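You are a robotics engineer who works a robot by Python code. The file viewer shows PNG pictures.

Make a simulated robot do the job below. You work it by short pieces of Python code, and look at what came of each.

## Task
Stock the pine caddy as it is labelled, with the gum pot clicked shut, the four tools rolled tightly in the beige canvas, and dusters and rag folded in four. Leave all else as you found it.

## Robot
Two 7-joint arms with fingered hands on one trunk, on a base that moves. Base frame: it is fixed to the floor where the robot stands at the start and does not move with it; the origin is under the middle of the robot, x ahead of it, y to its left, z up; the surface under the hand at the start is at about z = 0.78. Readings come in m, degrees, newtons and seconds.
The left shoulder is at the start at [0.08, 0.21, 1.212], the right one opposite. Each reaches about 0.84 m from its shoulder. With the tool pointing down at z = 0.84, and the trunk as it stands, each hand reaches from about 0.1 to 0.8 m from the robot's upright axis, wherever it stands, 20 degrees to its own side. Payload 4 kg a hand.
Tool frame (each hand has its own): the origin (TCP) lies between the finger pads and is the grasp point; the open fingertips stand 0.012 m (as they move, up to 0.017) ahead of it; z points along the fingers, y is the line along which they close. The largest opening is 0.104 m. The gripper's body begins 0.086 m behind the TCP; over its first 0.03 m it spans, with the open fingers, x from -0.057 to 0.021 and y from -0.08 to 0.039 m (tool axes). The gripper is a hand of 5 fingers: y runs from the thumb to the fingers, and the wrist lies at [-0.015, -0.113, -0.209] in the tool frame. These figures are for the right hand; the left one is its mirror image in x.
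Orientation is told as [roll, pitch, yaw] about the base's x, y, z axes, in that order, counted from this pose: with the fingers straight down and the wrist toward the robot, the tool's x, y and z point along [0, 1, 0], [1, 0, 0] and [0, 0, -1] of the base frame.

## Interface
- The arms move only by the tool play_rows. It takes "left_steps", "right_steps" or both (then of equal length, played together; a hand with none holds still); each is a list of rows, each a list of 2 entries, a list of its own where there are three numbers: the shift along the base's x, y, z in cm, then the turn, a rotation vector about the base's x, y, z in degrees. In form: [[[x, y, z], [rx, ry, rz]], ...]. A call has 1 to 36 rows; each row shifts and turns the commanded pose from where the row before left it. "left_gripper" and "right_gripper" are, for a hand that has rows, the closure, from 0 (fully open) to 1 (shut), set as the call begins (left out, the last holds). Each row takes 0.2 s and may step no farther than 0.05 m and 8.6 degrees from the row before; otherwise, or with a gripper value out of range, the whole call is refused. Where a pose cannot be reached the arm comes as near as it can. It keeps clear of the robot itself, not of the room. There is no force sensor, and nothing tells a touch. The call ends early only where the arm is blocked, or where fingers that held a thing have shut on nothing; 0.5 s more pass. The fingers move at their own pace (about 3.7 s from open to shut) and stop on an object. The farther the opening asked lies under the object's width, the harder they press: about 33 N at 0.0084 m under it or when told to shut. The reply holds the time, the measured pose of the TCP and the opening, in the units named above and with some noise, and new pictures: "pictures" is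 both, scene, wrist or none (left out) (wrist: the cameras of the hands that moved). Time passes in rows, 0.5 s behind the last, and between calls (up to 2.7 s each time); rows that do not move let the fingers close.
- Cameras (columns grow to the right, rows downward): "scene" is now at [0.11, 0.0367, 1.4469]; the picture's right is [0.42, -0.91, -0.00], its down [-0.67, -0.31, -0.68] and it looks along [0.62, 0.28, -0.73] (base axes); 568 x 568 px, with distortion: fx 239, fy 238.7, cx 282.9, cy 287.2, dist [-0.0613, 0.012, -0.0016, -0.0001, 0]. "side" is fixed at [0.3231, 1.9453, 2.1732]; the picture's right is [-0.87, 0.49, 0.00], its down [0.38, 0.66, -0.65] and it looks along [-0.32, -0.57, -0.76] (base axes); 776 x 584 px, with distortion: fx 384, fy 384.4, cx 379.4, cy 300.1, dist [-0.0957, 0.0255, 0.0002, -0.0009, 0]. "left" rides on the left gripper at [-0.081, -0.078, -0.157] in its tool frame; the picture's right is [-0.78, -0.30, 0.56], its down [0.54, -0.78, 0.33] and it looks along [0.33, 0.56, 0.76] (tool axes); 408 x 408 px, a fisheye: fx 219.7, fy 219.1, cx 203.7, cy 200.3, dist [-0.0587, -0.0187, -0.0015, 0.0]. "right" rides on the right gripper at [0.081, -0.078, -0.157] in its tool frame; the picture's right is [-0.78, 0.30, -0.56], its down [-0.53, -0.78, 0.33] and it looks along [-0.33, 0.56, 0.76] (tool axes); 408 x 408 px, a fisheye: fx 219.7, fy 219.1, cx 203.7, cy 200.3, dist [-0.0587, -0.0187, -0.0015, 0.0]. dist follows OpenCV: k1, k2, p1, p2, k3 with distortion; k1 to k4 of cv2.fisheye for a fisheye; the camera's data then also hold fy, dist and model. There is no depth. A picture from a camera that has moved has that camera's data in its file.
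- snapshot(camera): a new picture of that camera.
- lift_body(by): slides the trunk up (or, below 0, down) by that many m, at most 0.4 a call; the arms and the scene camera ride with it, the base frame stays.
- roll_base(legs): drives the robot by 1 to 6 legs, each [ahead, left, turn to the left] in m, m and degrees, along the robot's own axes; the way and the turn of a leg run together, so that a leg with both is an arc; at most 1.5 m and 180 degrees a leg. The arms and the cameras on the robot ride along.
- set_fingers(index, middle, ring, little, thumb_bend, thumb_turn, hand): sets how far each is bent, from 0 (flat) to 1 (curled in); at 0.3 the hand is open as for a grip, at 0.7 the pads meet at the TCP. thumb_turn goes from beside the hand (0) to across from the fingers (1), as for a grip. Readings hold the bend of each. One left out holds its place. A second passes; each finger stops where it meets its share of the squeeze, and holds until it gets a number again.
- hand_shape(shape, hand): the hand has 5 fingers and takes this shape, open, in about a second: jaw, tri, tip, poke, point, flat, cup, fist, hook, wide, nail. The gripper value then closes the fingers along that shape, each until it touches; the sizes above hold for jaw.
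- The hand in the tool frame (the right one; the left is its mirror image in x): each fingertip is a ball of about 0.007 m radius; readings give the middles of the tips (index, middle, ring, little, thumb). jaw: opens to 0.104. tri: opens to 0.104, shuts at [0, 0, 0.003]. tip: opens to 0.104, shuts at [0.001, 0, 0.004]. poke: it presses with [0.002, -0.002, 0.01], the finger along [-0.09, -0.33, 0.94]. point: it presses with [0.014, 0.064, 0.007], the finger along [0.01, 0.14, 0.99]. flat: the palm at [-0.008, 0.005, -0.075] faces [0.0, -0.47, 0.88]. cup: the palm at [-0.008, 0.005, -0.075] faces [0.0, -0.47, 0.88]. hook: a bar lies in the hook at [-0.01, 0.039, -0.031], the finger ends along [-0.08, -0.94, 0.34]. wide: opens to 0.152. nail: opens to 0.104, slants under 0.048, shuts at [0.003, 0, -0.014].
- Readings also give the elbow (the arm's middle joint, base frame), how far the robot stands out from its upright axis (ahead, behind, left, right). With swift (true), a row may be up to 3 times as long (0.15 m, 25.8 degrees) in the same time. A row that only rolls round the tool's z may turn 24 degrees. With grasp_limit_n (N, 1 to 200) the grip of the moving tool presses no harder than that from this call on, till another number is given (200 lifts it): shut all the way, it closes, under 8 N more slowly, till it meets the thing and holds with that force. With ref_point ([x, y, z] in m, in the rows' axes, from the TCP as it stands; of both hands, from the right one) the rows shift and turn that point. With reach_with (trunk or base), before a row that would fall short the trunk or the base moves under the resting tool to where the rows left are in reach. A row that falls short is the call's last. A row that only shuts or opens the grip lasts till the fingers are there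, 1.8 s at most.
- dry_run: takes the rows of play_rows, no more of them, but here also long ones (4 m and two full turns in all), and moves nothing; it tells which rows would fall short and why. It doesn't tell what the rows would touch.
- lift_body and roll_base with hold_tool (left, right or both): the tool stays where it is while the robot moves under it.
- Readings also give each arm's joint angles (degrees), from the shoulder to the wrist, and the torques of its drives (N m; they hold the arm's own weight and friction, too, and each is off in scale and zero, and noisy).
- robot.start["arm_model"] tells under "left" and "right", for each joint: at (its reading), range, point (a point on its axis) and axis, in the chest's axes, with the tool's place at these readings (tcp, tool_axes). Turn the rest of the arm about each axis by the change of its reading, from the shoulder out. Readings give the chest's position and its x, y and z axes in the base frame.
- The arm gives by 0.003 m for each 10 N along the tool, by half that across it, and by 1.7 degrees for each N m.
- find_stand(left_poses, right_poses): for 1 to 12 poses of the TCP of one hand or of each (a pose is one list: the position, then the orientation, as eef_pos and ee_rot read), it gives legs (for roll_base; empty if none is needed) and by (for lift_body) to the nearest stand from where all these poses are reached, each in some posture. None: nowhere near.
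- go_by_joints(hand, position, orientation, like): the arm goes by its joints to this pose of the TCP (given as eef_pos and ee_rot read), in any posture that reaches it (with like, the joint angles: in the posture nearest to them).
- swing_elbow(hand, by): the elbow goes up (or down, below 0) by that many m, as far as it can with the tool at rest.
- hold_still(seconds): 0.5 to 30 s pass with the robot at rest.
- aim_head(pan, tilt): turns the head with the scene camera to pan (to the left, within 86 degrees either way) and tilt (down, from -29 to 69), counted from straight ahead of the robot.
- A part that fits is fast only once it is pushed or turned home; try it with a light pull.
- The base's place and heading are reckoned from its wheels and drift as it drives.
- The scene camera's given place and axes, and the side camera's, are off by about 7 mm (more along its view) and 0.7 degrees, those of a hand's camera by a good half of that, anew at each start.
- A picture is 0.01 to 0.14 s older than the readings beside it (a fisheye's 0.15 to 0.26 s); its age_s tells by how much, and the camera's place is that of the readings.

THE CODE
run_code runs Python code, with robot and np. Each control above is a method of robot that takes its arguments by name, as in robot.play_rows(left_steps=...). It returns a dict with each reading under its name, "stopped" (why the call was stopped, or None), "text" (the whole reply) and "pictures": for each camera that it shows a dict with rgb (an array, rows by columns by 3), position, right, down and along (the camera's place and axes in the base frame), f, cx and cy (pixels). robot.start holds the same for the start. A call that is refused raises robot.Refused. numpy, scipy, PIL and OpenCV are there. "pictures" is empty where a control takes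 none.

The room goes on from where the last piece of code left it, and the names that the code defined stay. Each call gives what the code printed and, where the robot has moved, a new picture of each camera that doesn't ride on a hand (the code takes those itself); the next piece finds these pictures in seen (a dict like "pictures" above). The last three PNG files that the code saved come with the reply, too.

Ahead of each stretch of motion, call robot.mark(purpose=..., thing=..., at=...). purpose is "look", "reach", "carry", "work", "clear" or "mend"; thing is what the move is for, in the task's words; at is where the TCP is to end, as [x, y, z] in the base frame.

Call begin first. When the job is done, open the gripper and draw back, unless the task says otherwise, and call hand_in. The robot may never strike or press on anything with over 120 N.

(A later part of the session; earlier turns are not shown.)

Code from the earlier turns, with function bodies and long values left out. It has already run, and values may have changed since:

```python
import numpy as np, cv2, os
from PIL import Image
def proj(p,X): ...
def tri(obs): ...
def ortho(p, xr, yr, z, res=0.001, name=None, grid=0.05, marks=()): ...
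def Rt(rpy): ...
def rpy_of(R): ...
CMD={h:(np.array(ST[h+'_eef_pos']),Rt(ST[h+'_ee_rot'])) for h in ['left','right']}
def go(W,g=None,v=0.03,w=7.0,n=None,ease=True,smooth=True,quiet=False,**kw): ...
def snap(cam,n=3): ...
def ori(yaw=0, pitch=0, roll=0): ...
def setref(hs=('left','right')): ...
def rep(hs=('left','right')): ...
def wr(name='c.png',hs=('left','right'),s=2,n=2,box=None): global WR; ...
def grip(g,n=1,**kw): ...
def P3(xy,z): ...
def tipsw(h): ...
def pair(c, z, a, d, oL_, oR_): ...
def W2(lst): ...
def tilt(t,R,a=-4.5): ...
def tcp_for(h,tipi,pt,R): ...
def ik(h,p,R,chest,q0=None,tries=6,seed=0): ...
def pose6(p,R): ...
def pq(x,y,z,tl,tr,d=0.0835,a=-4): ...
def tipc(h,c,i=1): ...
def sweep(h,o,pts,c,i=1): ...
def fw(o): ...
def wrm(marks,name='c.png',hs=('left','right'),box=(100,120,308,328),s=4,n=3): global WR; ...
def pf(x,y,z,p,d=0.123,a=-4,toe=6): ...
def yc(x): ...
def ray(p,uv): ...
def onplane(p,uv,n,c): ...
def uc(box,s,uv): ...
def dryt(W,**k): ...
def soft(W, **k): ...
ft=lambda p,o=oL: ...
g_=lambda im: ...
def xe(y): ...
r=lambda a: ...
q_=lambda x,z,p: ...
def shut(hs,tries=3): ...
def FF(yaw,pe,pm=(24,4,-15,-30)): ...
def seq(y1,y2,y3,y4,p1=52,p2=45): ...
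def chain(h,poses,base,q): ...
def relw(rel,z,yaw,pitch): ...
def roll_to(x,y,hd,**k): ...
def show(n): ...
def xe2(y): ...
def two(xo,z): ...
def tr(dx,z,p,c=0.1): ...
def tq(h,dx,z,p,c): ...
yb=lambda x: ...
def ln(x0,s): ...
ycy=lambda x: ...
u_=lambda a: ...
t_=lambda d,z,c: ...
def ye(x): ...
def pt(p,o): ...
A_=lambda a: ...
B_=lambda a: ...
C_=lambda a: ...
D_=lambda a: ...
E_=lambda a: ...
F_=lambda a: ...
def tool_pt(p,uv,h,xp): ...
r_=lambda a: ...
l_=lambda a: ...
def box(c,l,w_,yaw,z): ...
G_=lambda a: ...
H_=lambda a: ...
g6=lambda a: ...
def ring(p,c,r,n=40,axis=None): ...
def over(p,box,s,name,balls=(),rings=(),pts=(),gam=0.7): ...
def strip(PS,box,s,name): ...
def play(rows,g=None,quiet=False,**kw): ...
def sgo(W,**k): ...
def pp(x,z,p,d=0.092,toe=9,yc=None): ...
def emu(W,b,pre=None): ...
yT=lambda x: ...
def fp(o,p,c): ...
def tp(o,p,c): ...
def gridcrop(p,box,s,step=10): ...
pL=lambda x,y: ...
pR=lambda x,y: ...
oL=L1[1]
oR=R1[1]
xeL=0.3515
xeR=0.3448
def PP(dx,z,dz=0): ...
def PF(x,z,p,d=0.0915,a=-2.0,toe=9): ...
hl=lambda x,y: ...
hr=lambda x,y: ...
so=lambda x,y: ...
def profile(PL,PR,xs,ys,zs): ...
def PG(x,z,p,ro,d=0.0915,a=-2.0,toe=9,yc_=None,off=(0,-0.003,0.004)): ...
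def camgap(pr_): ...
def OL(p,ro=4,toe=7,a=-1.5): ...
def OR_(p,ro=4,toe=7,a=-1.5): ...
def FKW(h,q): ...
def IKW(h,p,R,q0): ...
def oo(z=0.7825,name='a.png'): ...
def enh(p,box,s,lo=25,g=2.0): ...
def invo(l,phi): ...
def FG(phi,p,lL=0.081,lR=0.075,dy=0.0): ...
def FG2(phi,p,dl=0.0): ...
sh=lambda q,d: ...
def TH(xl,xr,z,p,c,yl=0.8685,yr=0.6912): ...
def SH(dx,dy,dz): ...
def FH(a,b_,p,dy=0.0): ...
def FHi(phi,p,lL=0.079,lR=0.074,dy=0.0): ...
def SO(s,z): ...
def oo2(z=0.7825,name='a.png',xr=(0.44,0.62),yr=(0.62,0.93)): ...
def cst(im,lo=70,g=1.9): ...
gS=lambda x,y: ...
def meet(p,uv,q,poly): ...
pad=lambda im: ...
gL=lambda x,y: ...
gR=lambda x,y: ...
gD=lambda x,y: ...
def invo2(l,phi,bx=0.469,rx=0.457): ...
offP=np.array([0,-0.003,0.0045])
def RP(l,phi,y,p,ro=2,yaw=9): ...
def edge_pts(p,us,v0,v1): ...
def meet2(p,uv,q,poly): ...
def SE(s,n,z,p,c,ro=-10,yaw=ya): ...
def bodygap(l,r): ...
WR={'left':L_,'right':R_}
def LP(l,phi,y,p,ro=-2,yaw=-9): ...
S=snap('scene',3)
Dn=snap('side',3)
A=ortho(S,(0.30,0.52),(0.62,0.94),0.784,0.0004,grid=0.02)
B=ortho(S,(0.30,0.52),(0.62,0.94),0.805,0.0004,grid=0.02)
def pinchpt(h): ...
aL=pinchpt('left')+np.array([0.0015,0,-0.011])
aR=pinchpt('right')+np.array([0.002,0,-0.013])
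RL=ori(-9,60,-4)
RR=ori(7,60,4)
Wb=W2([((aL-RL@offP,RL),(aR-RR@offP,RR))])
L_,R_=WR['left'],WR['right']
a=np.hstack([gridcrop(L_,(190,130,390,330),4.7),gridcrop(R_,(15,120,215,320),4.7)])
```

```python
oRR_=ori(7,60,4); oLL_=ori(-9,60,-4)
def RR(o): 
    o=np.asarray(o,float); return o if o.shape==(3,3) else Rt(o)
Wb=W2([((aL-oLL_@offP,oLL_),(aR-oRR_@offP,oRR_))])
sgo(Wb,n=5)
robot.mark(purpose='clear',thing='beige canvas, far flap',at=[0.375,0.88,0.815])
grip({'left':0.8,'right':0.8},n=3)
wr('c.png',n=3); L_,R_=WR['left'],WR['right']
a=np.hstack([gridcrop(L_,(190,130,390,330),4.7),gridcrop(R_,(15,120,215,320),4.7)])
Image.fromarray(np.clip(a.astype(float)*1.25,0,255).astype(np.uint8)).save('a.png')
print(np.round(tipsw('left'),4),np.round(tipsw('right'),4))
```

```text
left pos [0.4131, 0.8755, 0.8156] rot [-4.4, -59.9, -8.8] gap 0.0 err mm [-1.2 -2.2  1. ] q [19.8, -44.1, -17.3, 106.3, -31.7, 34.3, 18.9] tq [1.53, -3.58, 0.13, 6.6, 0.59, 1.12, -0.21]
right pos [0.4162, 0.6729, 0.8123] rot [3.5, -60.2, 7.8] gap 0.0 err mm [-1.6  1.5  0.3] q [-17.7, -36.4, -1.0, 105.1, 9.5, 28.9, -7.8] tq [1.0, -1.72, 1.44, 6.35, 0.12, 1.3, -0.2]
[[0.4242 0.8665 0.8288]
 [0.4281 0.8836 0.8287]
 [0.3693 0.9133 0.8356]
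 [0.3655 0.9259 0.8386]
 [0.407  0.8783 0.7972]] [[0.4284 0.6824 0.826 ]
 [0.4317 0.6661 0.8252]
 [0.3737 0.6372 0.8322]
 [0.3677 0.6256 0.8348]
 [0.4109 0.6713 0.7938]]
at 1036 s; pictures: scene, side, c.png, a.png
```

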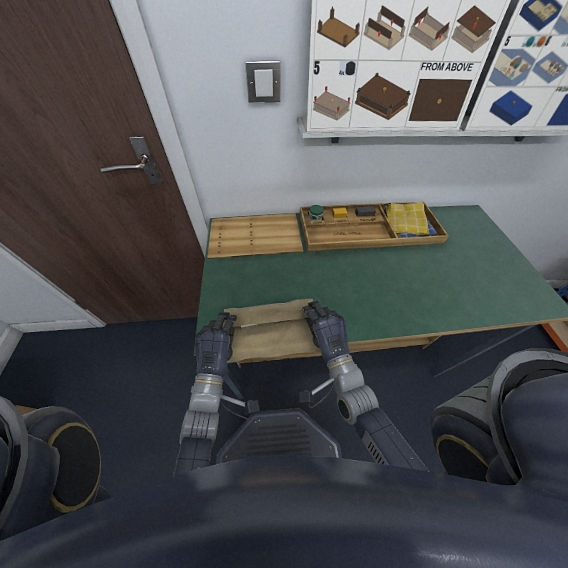

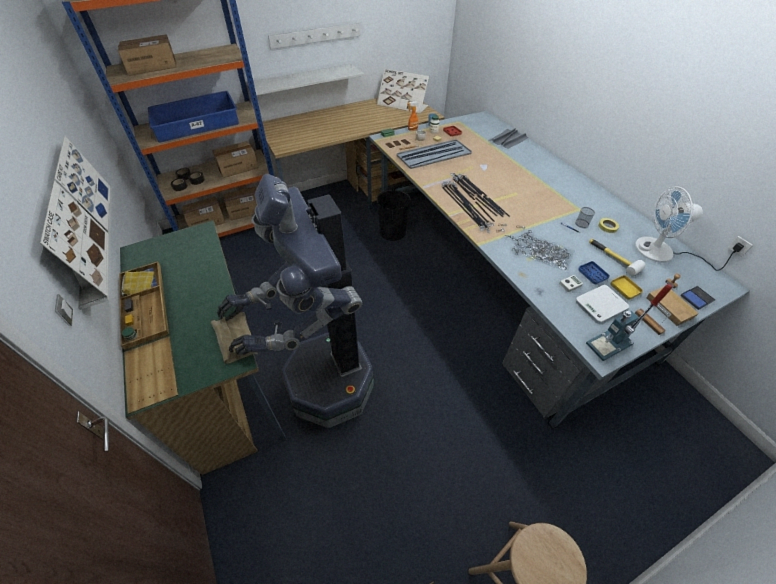

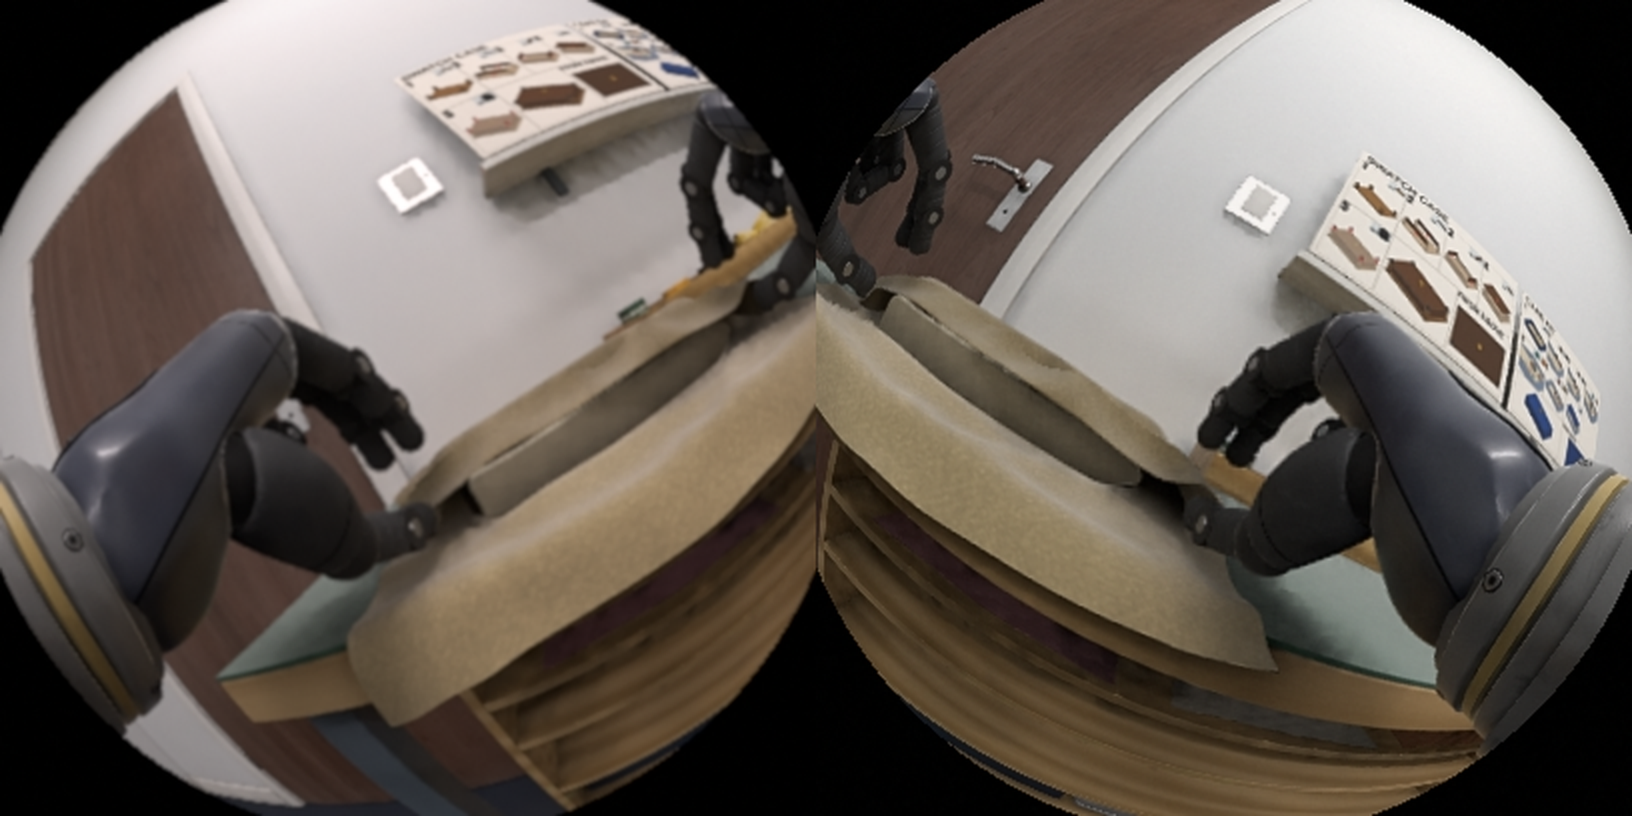

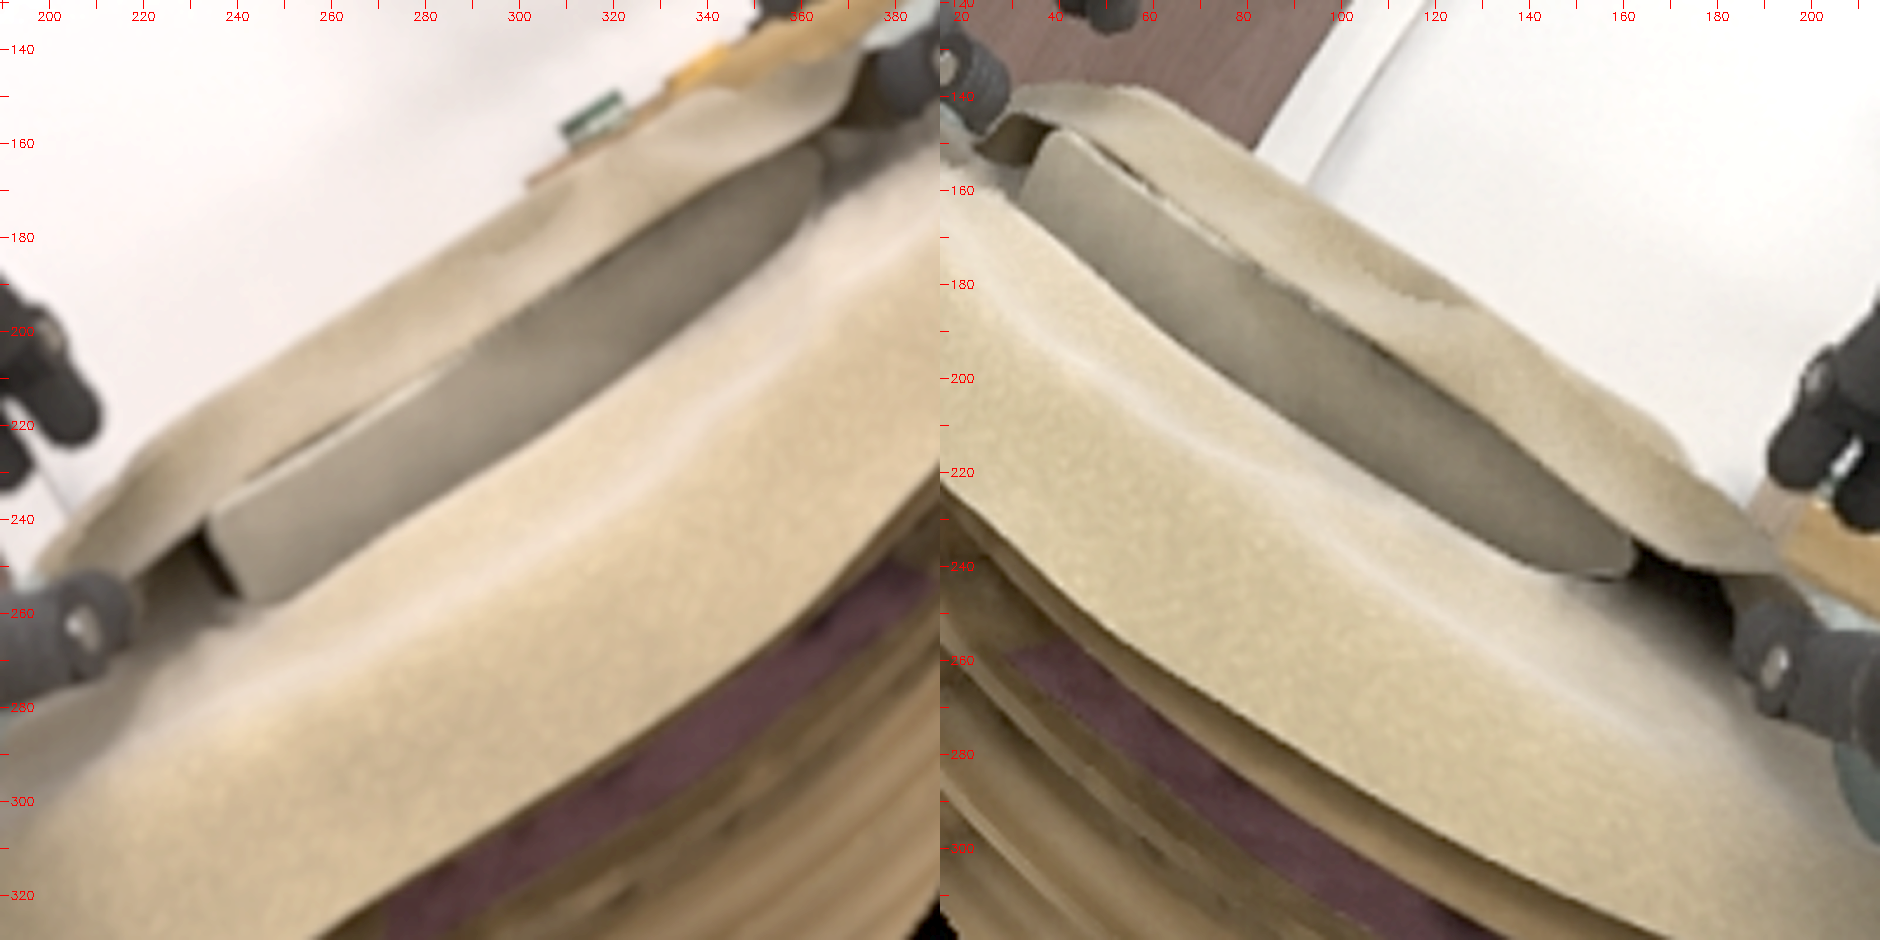

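```python
S=snap('scene',3); Dn=snap('side',3)
print('L corner',tri([(L_,hl(392,728)),(Dn,(257,354.5))]))
print('R corner',tri([(R_,hr(1278,670)),(Dn,(243.5,311.3))]))
print('cam',L_['position'],R_['position'])
ERp=np.array([hr(*q) for q in [(818,446),(860,500),(900,540),(960,578),(1020,608),(1080,632),(1140,648),(1200,661),(1278,670)]])
ELp=np.array([hl(*q) for q in [(392,728),(440,703),(500,665),(560,628),(620,587),(680,548),(730,505),(780,452),(812,412)]])
def meet3(p,uv,q,poly,zr=(0.75,0.80)):
    d=ray(p,uv)[0]; t=np.linspace(0.05,0.3,2500); X=np.array(p['position'])+np.outer(t,d); X=X[(X[:,2]>zr[0])&(X[:,2]<zr[1])]; w=proj(q,X)
    uu=np.linspace(poly[0,0],poly[-1,0],800); dn=np.stack([uu,np.interp(uu,poly[:,0],poly[:,1])],1)
    e=np.linalg.norm(w[:,None]-dn[None],axis=2).min(1); return np.round(X[np.argmin(e)],4),round(float(e.min()),2)
Image.fromarray(np.hstack([gridcrop(S,(210,285,340,375),8),gridcrop(Dn,(195,300,275,390),8)])).save('a.png')
A=ortho(S,(0.29,0.50),(0.62,0.94),0.780,0.0004,grid=0.02); B=ortho(Dn,(0.29,0.50),(0.62,0.94),0.780,0.0004,grid=0.02)
Image.fromarray(g_(np.hstack([A,B]))).save('b.png')
def onz(p,uv,z):
    d=ray(p,uv); return np.round(np.array(p['position'])+d*((z-p['position'][2])/d[:,2])[:,None],4)
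for z in (0.770,0.780): print(z,'R',onz(R_,ERp,z)[:,:2].tolist()); print(z,'L',onz(L_,ELp,z)[:,:2].tolist())
```

```text
L corner (array([0.3461, 0.9004, 0.7538]), [array([  6.9, -14.3]), array([2.6, 1. ])])
R corner (array([0.3375, 0.6405, 0.7721]), [array([ 4.1, -0.9]), array([0.1, 0.5])])
cam [0.23279333 0.83606586 0.82633923] [0.2288736  0.71875504 0.82410935]
0.77 R [[0.3075, 0.7859], [0.3059, 0.7647], [0.3054, 0.7504], [0.3087, 0.7347], [0.3122, 0.7203], [0.3159, 0.7057], [0.3215, 0.6902], [0.3274, 0.6722], [0.3386, 0.6419]]
0.77 L [[0.3088, 0.8876], [0.3138, 0.8754], [0.3205, 0.86], [0.3241, 0.8439], [0.3267, 0.8266], [0.3253, 0.8089], [0.3258, 0.7908], [0.3268, 0.7668], [0.327, 0.7459]]
0.78 R [[0.2929, 0.7735], [0.2917, 0.7562], [0.2913, 0.7445], [0.294, 0.7318], [0.2968, 0.72], [0.2998, 0.7081], [0.3044, 0.6955], [0.3092, 0.6808], [0.3183, 0.6561]]
0.78 L [[0.2953, 0.8784], [0.2994, 0.8685], [0.305, 0.8558], [0.3079, 0.8425], [0.31, 0.8283], [0.3089, 0.8137], [0.3093, 0.7988], [0.3102, 0.7791], [0.3103, 0.7619]]
at 1036 s; pictures: a.png, b.png
```

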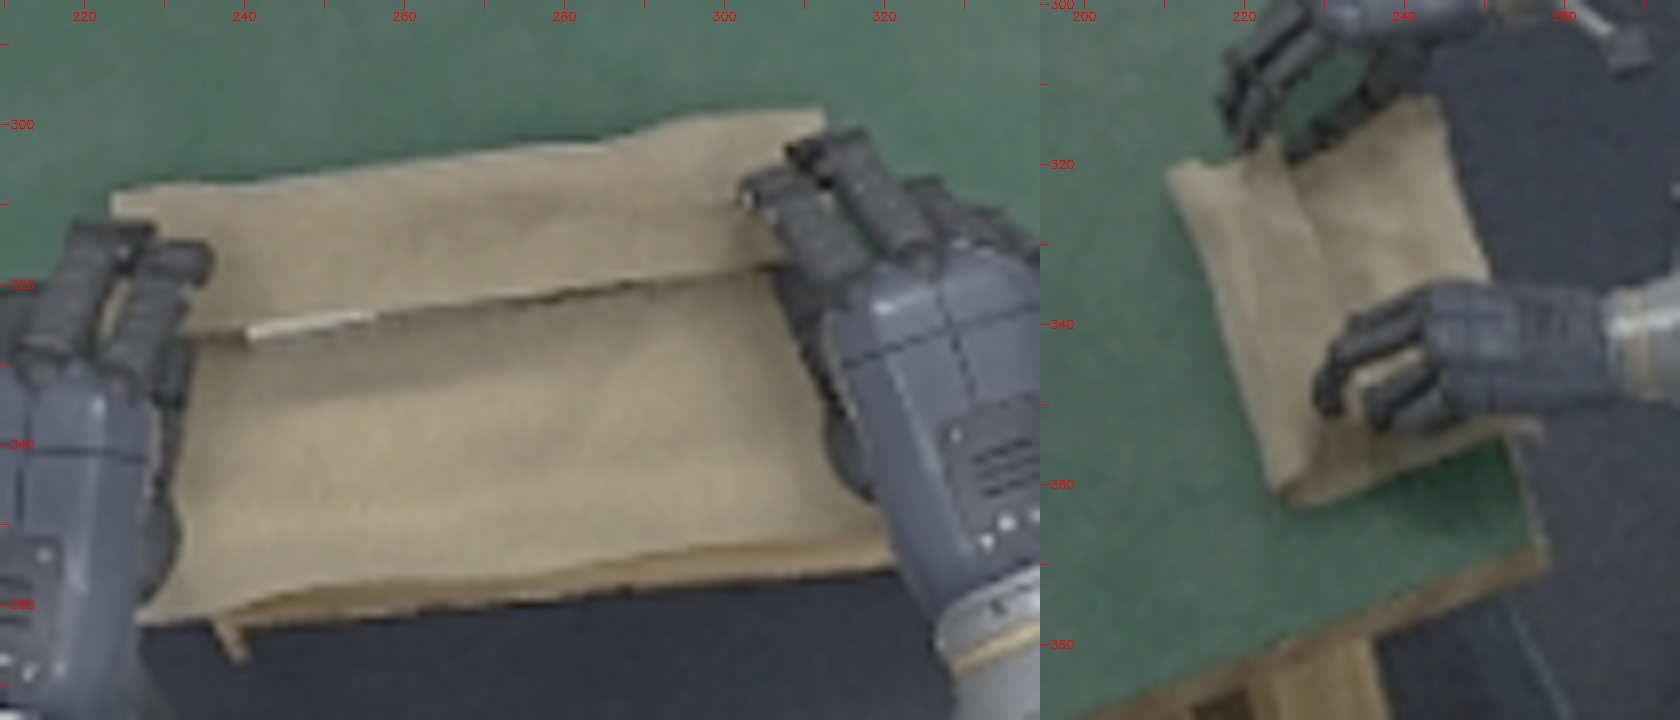

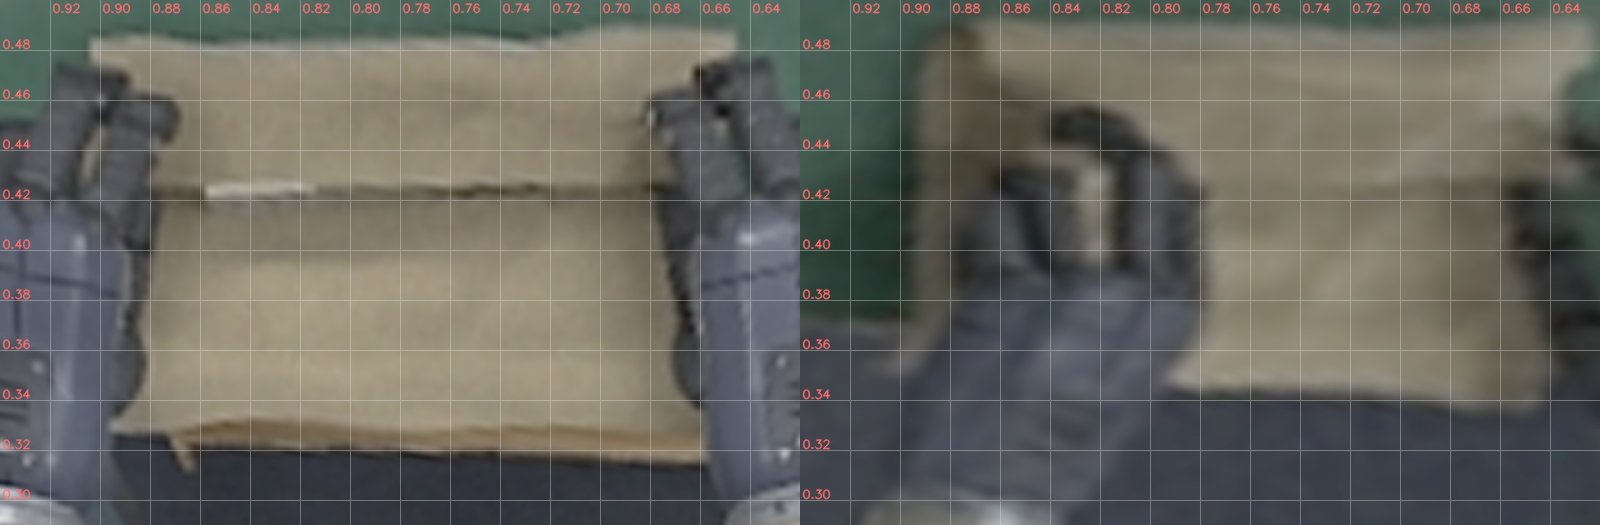

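```python
Image.fromarray(np.hstack([gridcrop(L_,(160,190,408,390),3.8),gridcrop(R_,(0,180,248,380),3.8)])).save('a.png')
```

```text
at 1036 s; pictures: a.png
```

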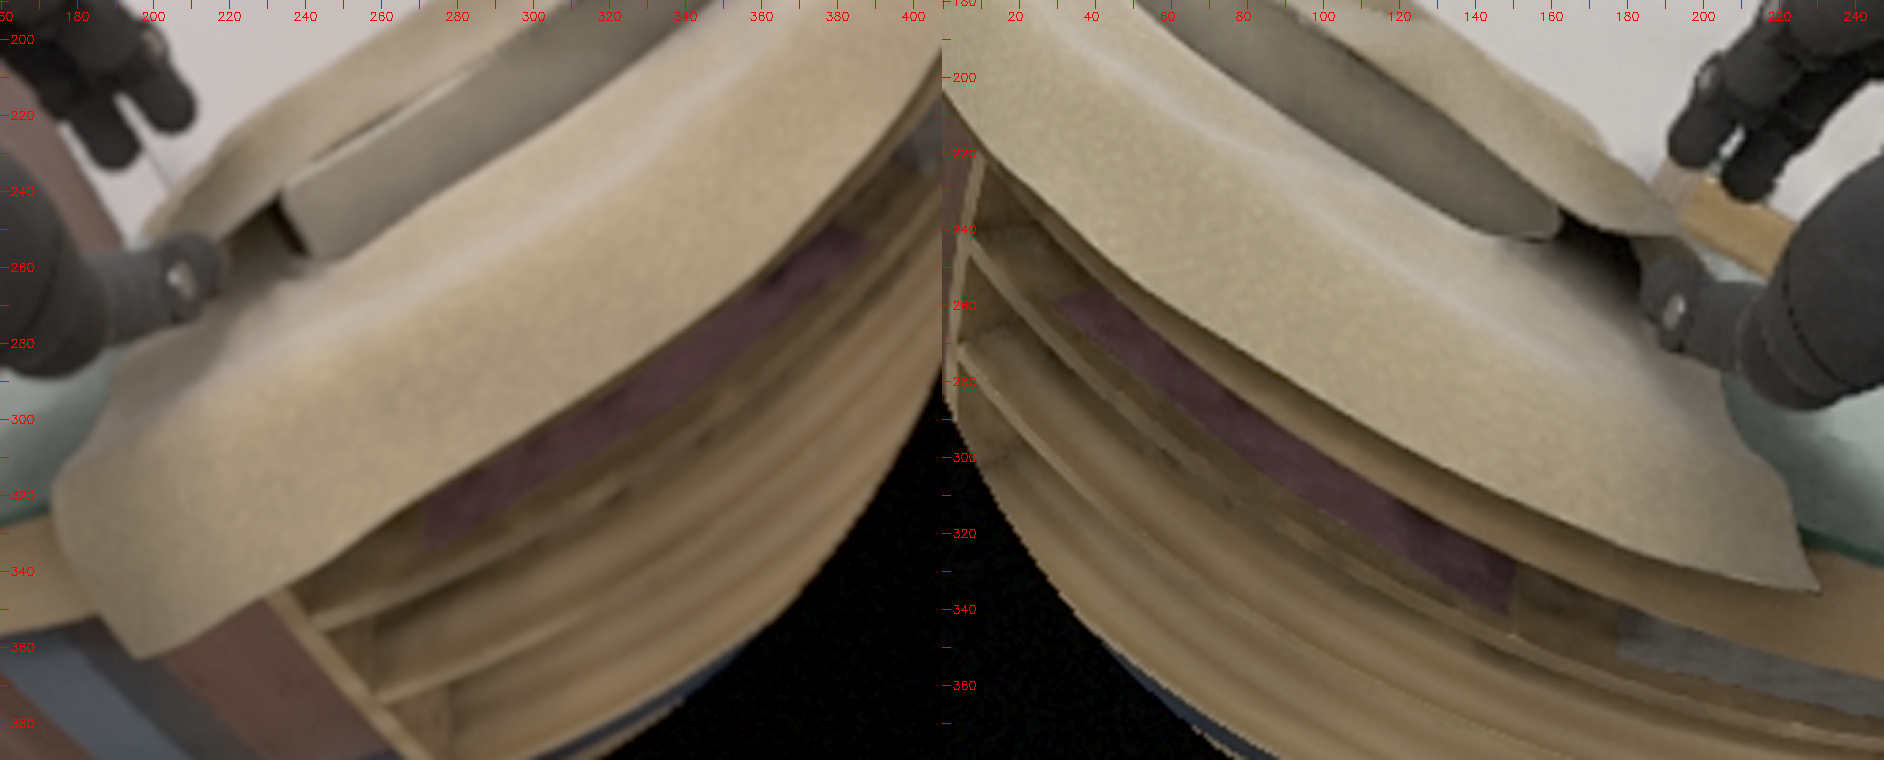

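```python
cL=lambda x,y:(160+x/3.8-0.5,190+y/3.8-0.5); cR=lambda x,y:((x-942)/3.8-0.5,180+y/3.8-0.5)
ELp=np.array([cL(*q) for q in [(134,659),(190,640),(260,597),(330,557),(420,497),(520,433),(620,366),(720,290),(800,215),(880,130),(938,50)]])
ERp=np.array([cR(*q) for q in [(944,92),(990,155),(1060,222),(1140,288),(1250,355),(1370,428),(1480,482),(1600,540),(1700,574),(1818,591)]])
cSn=lambda x,y:(210+x/8-0.5,285+y/8-0.5)
ESp=np.array([cSn(*q) for q in [(138,622),(215,613),(260,597),(320,583),(420,577),(500,571),(580,558),(660,545),(760,538),(885,538)]])
for uv in ELp: print('L',meet3(L_,uv,S,ESp,(0.745,0.79)),meet3(L_,uv,R_,ERp,(0.745,0.79)))
for uv in ERp: print('R',meet3(R_,uv,S,ESp,(0.745,0.79)))
print('table edge R', onz(R_,[cR(1810,530),cR(1880,548)],0.781),'L',onz(L_,[cL(0,528),cL(48,513)],0.781))
print(xeL,xeR,rpy_of(oL),rpy_of(oR),PP(0.0005,0.7755),pp(0.283,0.778,68))
```

```text
L (array([0.3348, 0.9053, 0.7514]), 2.15) (array([0.3435, 0.9112, 0.745 ]), 47.76)
L (array([0.3385, 0.8963, 0.7496]), 0.03) (array([0.3448, 0.8999, 0.745 ]), 42.44)
L (array([0.3364, 0.8802, 0.7555]), 0.02) (array([0.3516, 0.8867, 0.745 ]), 33.8)
L (array([0.3375, 0.8676, 0.7571]), 0.06) (array([0.3559, 0.8731, 0.745 ]), 24.68)
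L (array([0.3394, 0.8516, 0.7593]), 0.03) (array([0.3621, 0.855 , 0.745 ]), 10.65)
L (array([0.3399, 0.8344, 0.7606]), 0.03) (array([0.3651, 0.834 , 0.7452]), 0.87)
L (array([0.3383, 0.8171, 0.7621]), 0.03) (array([0.3663, 0.812 , 0.745 ]), 1.78)
L (array([0.3367, 0.7984, 0.7632]), 0.03) (array([0.3664, 0.7877, 0.7451]), 0.81)
L (array([0.3355, 0.781 , 0.7646]), 0.05) (array([0.3669, 0.7641, 0.7457]), 0.04)
L (array([0.3364, 0.7579, 0.7643]), 0.02) (array([0.3464, 0.7503, 0.7583]), 0.01)
L (array([0.3369, 0.7344, 0.765 ]), 0.02) (array([0.3396, 0.7318, 0.7634]), 0.02)
R (array([0.3393, 0.8192, 0.7594]), 0.02)
R (array([0.3381, 0.7995, 0.7592]), 0.02)
R (array([0.3367, 0.778 , 0.7611]), 0.04)
R (array([0.3372, 0.7595, 0.7618]), 0.02)
R (array([0.3369, 0.7387, 0.7645]), 0.02)
R (array([0.3362, 0.7182, 0.7654]), 0.05)
R (array([0.3346, 0.701 , 0.7672]), 0.06)
R (array([0.332 , 0.6823, 0.7681]), 0.05)
R (array([0.3291, 0.6675, 0.7705]), 0.01)
R (array([0.3221, 0.6535, 0.7777]), 2.22)
table edge R [[0.3368 0.6521 0.781 ]
 [0.3394 0.6365 0.781 ]] L [[0.3441 0.9156 0.781 ]
 [0.3437 0.9053 0.781 ]]
0.3515 0.3448 [ 7.9513867e-16 -6.8000000e+01 -1.2200000e+01] [ 3.97569335e-16 -6.80000000e+01  5.80000000e+00] ((array([0.352 , 0.8775, 0.7755]), array([[ 0.2113248 ,  0.36614644,  0.90624424],
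       [ 0.97741589, -0.07916366, -0.19593694],
       [ 0.        ,  0.92718385, -0.37460659]])), (array([0.3453, 0.6945, 0.7755]), array([[-0.1010563 ,  0.37268887,  0.92243733],
       [ 0.99488071,  0.03785636,  0.09369777],
       [ 0.        ,  0.92718385, -0.37460659]]))) ((array([0.28813558, 0.88040855, 0.778     ]), array([[ 0.2113248 ,  0.36614644,  0.90624424],
       [ 0.97741589, -0.07916366, -0.19593694],
       [ 0.        ,  0.92718385, -0.37460659]])), (array([0.27786442, 0.69669545, 0.778     ]), array([[-0.1010563 ,  0.37268887,  0.92243733],
       [ 0.99488071,  0.03785636,  0.09369777],
       [ 0.        ,  0.92718385, -0.37460659]])))
at 1036 s; pictures: none, as the robot has not moved
```

```python
oL=ori(-10,68,-1); oR=ori(5,68,1); yL_=0.8765; yR_=0.682
def PQ(xl,zl,xr,zr): return ((np.array([xl,yL_,zl]),oL),(np.array([xr,yR_,zr]),oR))
W1=W2([((np.array([0.392,0.878,0.819]),oLL_),(np.array([0.395,0.6725,0.8175]),oRR_)),((np.array([0.35,0.878,0.821]),ori(-9.5,64,-2.5)),(np.array([0.35,0.677,0.821]),ori(6,64,2.5))),PQ(0.318,0.812,0.315,0.812)])
W3=W2([PQ(0.314,0.785,0.311,0.787),PQ(0.322,0.773,0.318,0.7765),PQ(0.3495,0.7725,0.3435,0.7765)])
print(dryt({h:W1[h]+W3[h] for h in W1}),camgap(PQ(0.35,0.77,0.344,0.776)))
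sgo(W1,v=0.016,w=4,quiet=True)
robot.mark(purpose='reach',thing='beige canvas, near edge',at=[0.3495,yL_,0.7725])
sgo(W3,g={'left':0.44,'right':0.44},v=0.008,w=4)
setref()
wr('c.png',n=2)
for h in ('left','right'): print(np.round(tipsw(h)[[0,1,4]],4))
```

```text
every row is in reach 0.0856
left pos [0.3503, 0.8762, 0.773] rot [-1.8, -68.1, -9.3] gap 0.0565 err mm [ 0.8 -0.3  0.5] q [16.9, -46.3, -14.0, 89.6, -19.2, 60.1, 4.3] tq [-0.39, -4.77, -0.84, 5.81, 0.11, 1.29, -0.01]
right pos [0.3435, 0.6819, 0.7766] rot [1.0, -68.0, 5.0] gap 0.0572 err mm [ 0.  -0.1  0.1] q [-9.8, -42.1, -11.4, 91.1, 8.1, 56.9, -13.8] tq [-0.42, -2.61, -0.74, 5.75, -0.26, 1.15, 0.0]
[[0.3653 0.8643 0.8055]
 [0.3688 0.8824 0.8047]
 [0.3395 0.8783 0.7375]]
[[0.3606 0.6924 0.8087]
 [0.362  0.6751 0.8088]
 [0.3321 0.6806 0.7408]]
at 1041 s; pictures: scene, side, c.png
```

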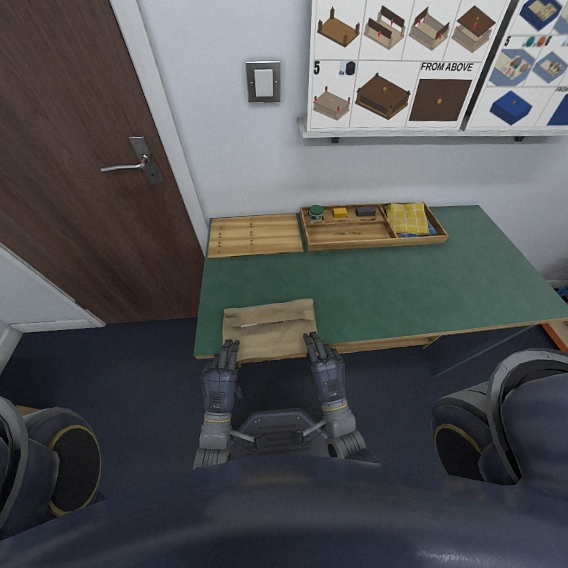

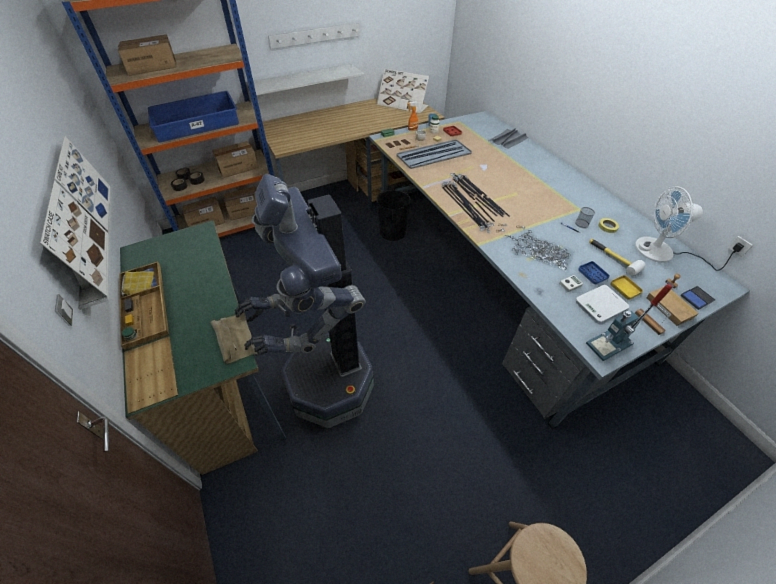

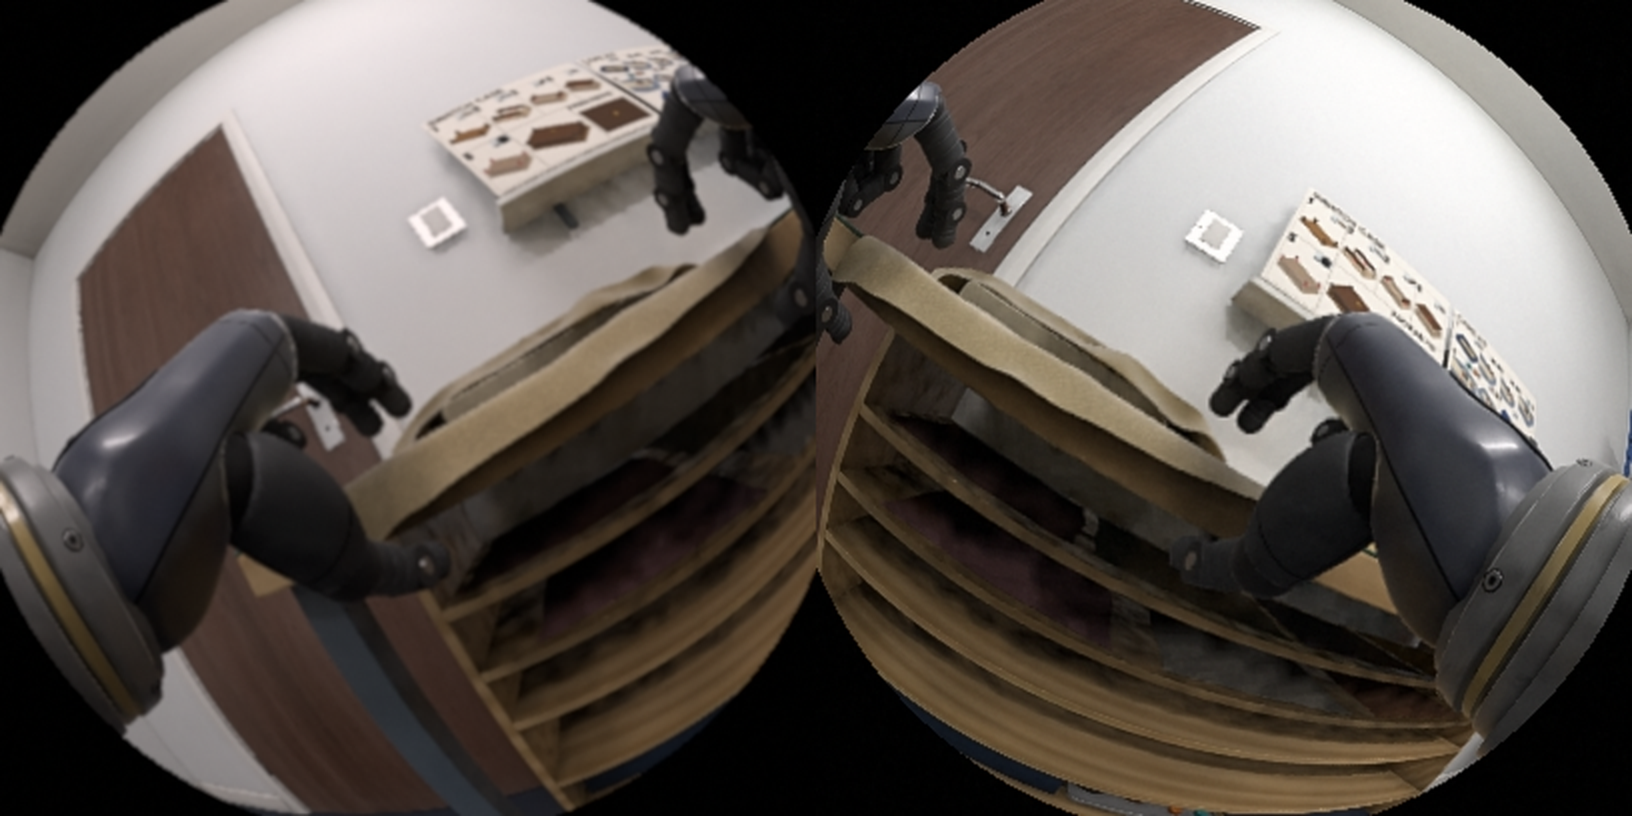

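```python
L2,R2_=WR['left'],WR['right']
Image.fromarray(np.clip(np.hstack([gridcrop(L2,(160,110,408,310),3.8),gridcrop(R2_,(0,110,248,310),3.8)])*1.3,0,255).astype(np.uint8)).save('a.png')
for q in [(395,527),(430,508),(470,478),(530,436),(590,392),(660,338),(720,290)]: print('L',meet3(L2,hl(*q),L_,ELp,(0.74,0.79)))
for q in [(1255,503),(1210,484),(1160,458),(1100,425),(1020,380),(950,342),(890,308)]: print('R',meet3(R2_,hr(*q),R_,ERp,(0.74,0.79)))
S=snap('scene',3); A=ortho(S,(0.29,0.52),(0.62,0.94),0.80,0.0003,grid=0.02); Image.fromarray(cst(A,50,1.7)).save('b.png')
```

```text
L (array([0.3334, 0.8838, 0.7562]), 0.03)
L (array([0.3384, 0.8691, 0.7564]), 0.06)
L (array([0.3401, 0.8499, 0.7591]), 0.04)
L (array([0.3394, 0.8217, 0.7614]), 0.06)
L (array([0.3367, 0.793 , 0.7635]), 0.1)
L (array([0.3344, 0.7554, 0.7658]), 0.09)
L (array([0.3228, 0.7213, 0.7668]), 20.65)
R (array([0.3261, 0.6682, 0.7722]), 0.04)
R (array([0.3287, 0.6887, 0.7702]), 0.15)
R (array([0.33  , 0.7117, 0.7693]), 0.12)
R (array([0.3298, 0.7388, 0.7683]), 0.09)
R (array([0.328 , 0.7751, 0.7662]), 0.01)
R (array([0.3336, 0.8123, 0.7627]), 0.2)
R (array([0.3358, 0.8523, 0.7583]), 27.77)
at 1041 s; pictures: a.png, b.png
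```

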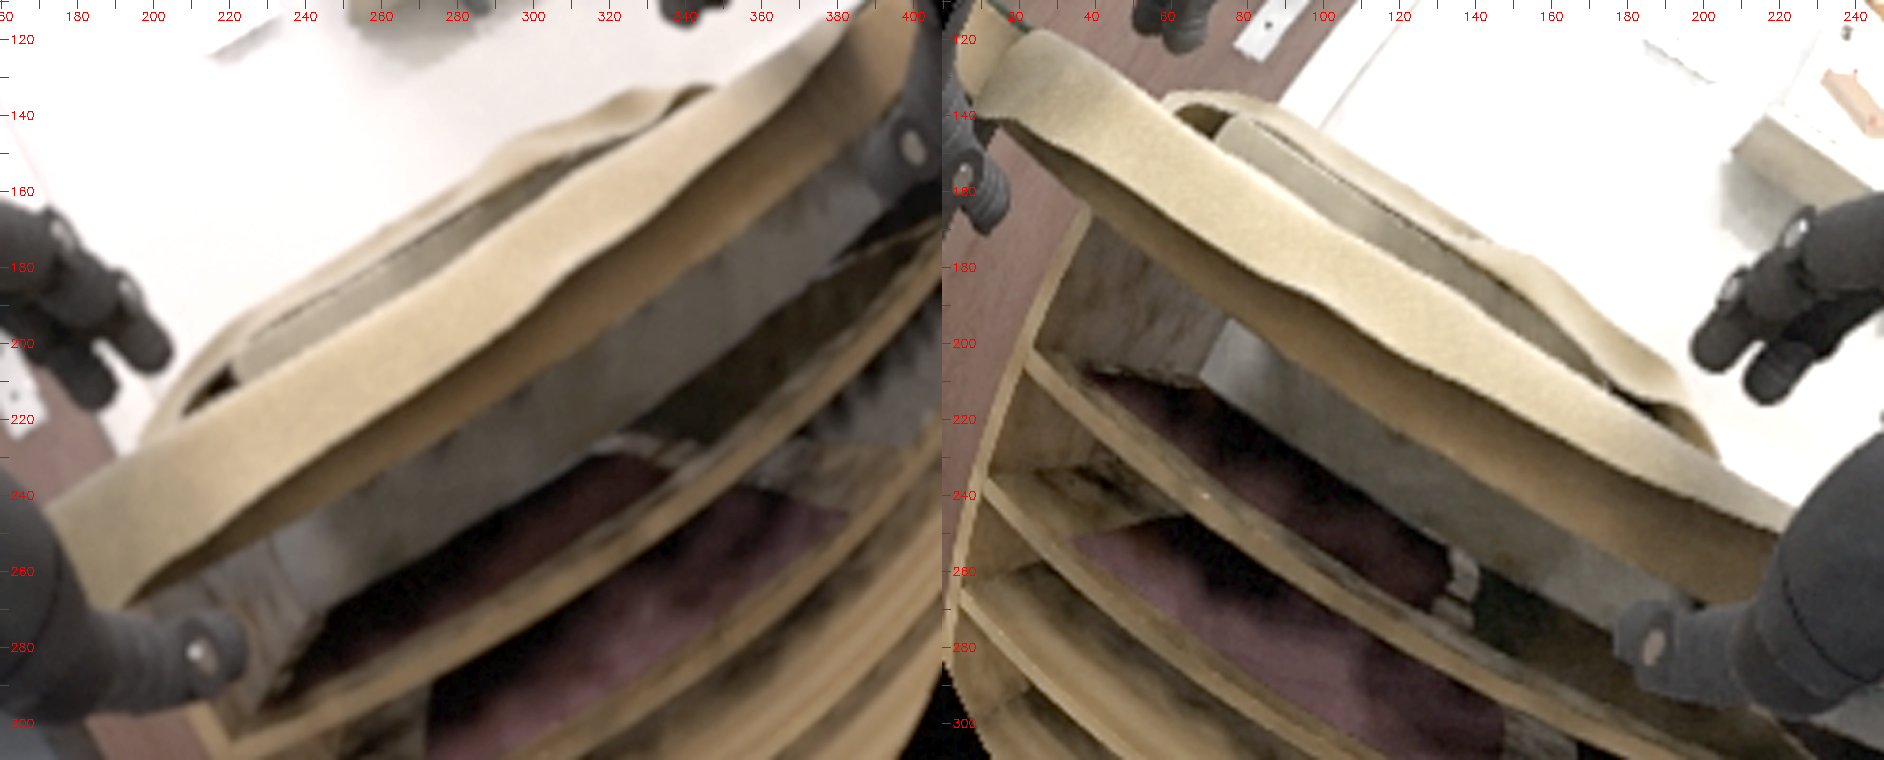

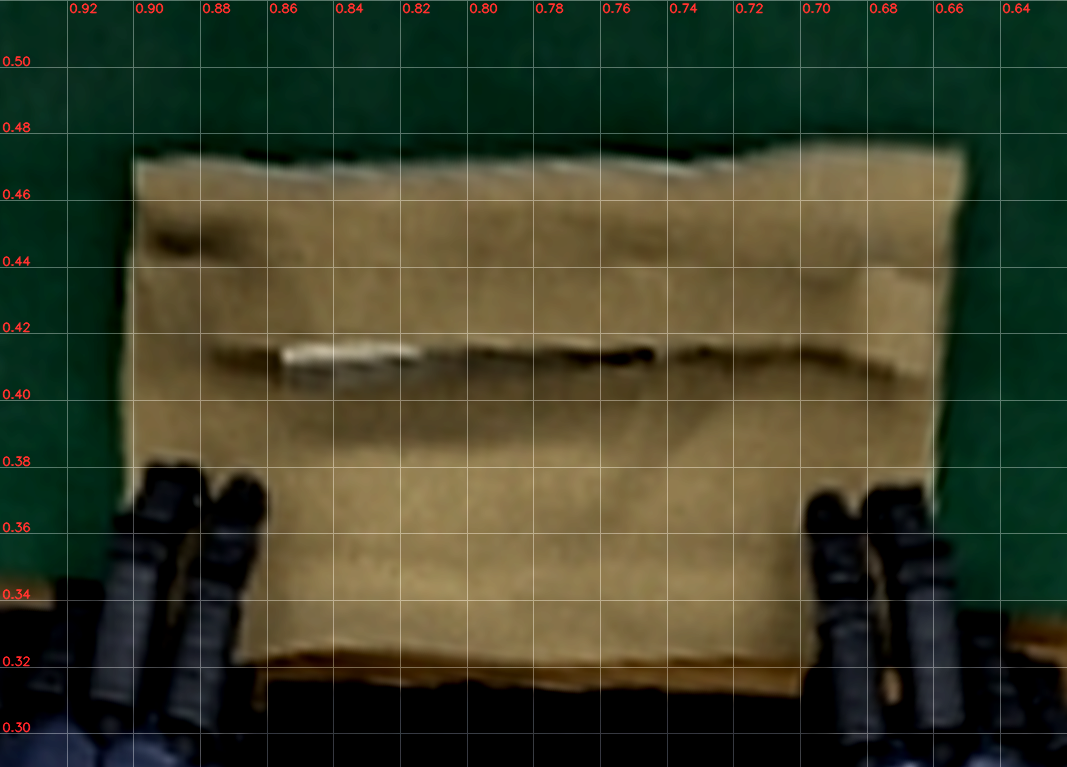

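```python
tl=[(0.3415,0.742),(0.342,0.748),(0.3405,0.753),(0.338,0.758),(0.3355,0.7625),(0.3335,0.7665),(0.3325,0.770)]
tr_=[(0.333,0.745),(0.334,0.75),(0.3345,0.755),(0.3345,0.76),(0.3345,0.764),(0.334,0.767),(0.334,0.77)]
cs=[min(0.78,0.44+0.054*k) for k in range(1,8)]
Wl=[tp(oL,(a[0],0.878,a[1]),c) for a,c in zip(tl,cs)]; Wr=[tp(oR,(a[0],0.681,a[1]),c) for a,c in zip(tr_,cs)]
def rows_of(h,ws):
    p=CMD[h][0]; out=[]
    for q,R in ws: out.append([list(map(float,(q-p)*100)),[0.,0.,0.]]); p=q
    return out
robot.mark(purpose='work',thing='beige canvas, near edge',at=[0.331,0.878,0.787])
try: play({'left':rows_of('left',Wl),'right':rows_of('right',Wr)},{'left':0.78,'right':0.78},True)
except RuntimeError as e: print(e)
rep()
for h in ('left','right'): print(np.round(tipsw(h)[[0,1,4]],4))
wr('c.png',n=2)
Image.fromarray(np.hstack([enh(WR['left'],(130,150,310,330),5,10,2.0),enh(WR['right'],(100,150,280,330),5,10,2.0)])).save('a.png')
```

```text
l cmd z 0.7887 err [ 0.6 -0.   0.1] F [ 1.  -0.1 -0.1] gap 0.0216 tipz [  3.8   3.3 -54.8 -62.    3.4] tipy [ 19.   18.6  -7.4  -8.2 -18.7]
r cmd z 0.7887 err [0.5 0.7 0.5] F [ 0.9  0.3 -0.4] gap 0.0227 tipz [  4.4   3.7 -54.1 -62.5   3.2] tipy [ 19.8  18.2  -6.6  -8.1 -19.4]
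[[0.3461 0.8666 0.8051]
 [0.3491 0.885  0.8047]
 [0.3336 0.8778 0.7702]]
[[0.3493 0.692  0.806 ]
 [0.35   0.6735 0.8046]
 [0.3346 0.6807 0.77  ]]
at 1043 s; pictures: scene, side, c.png, a.png
```

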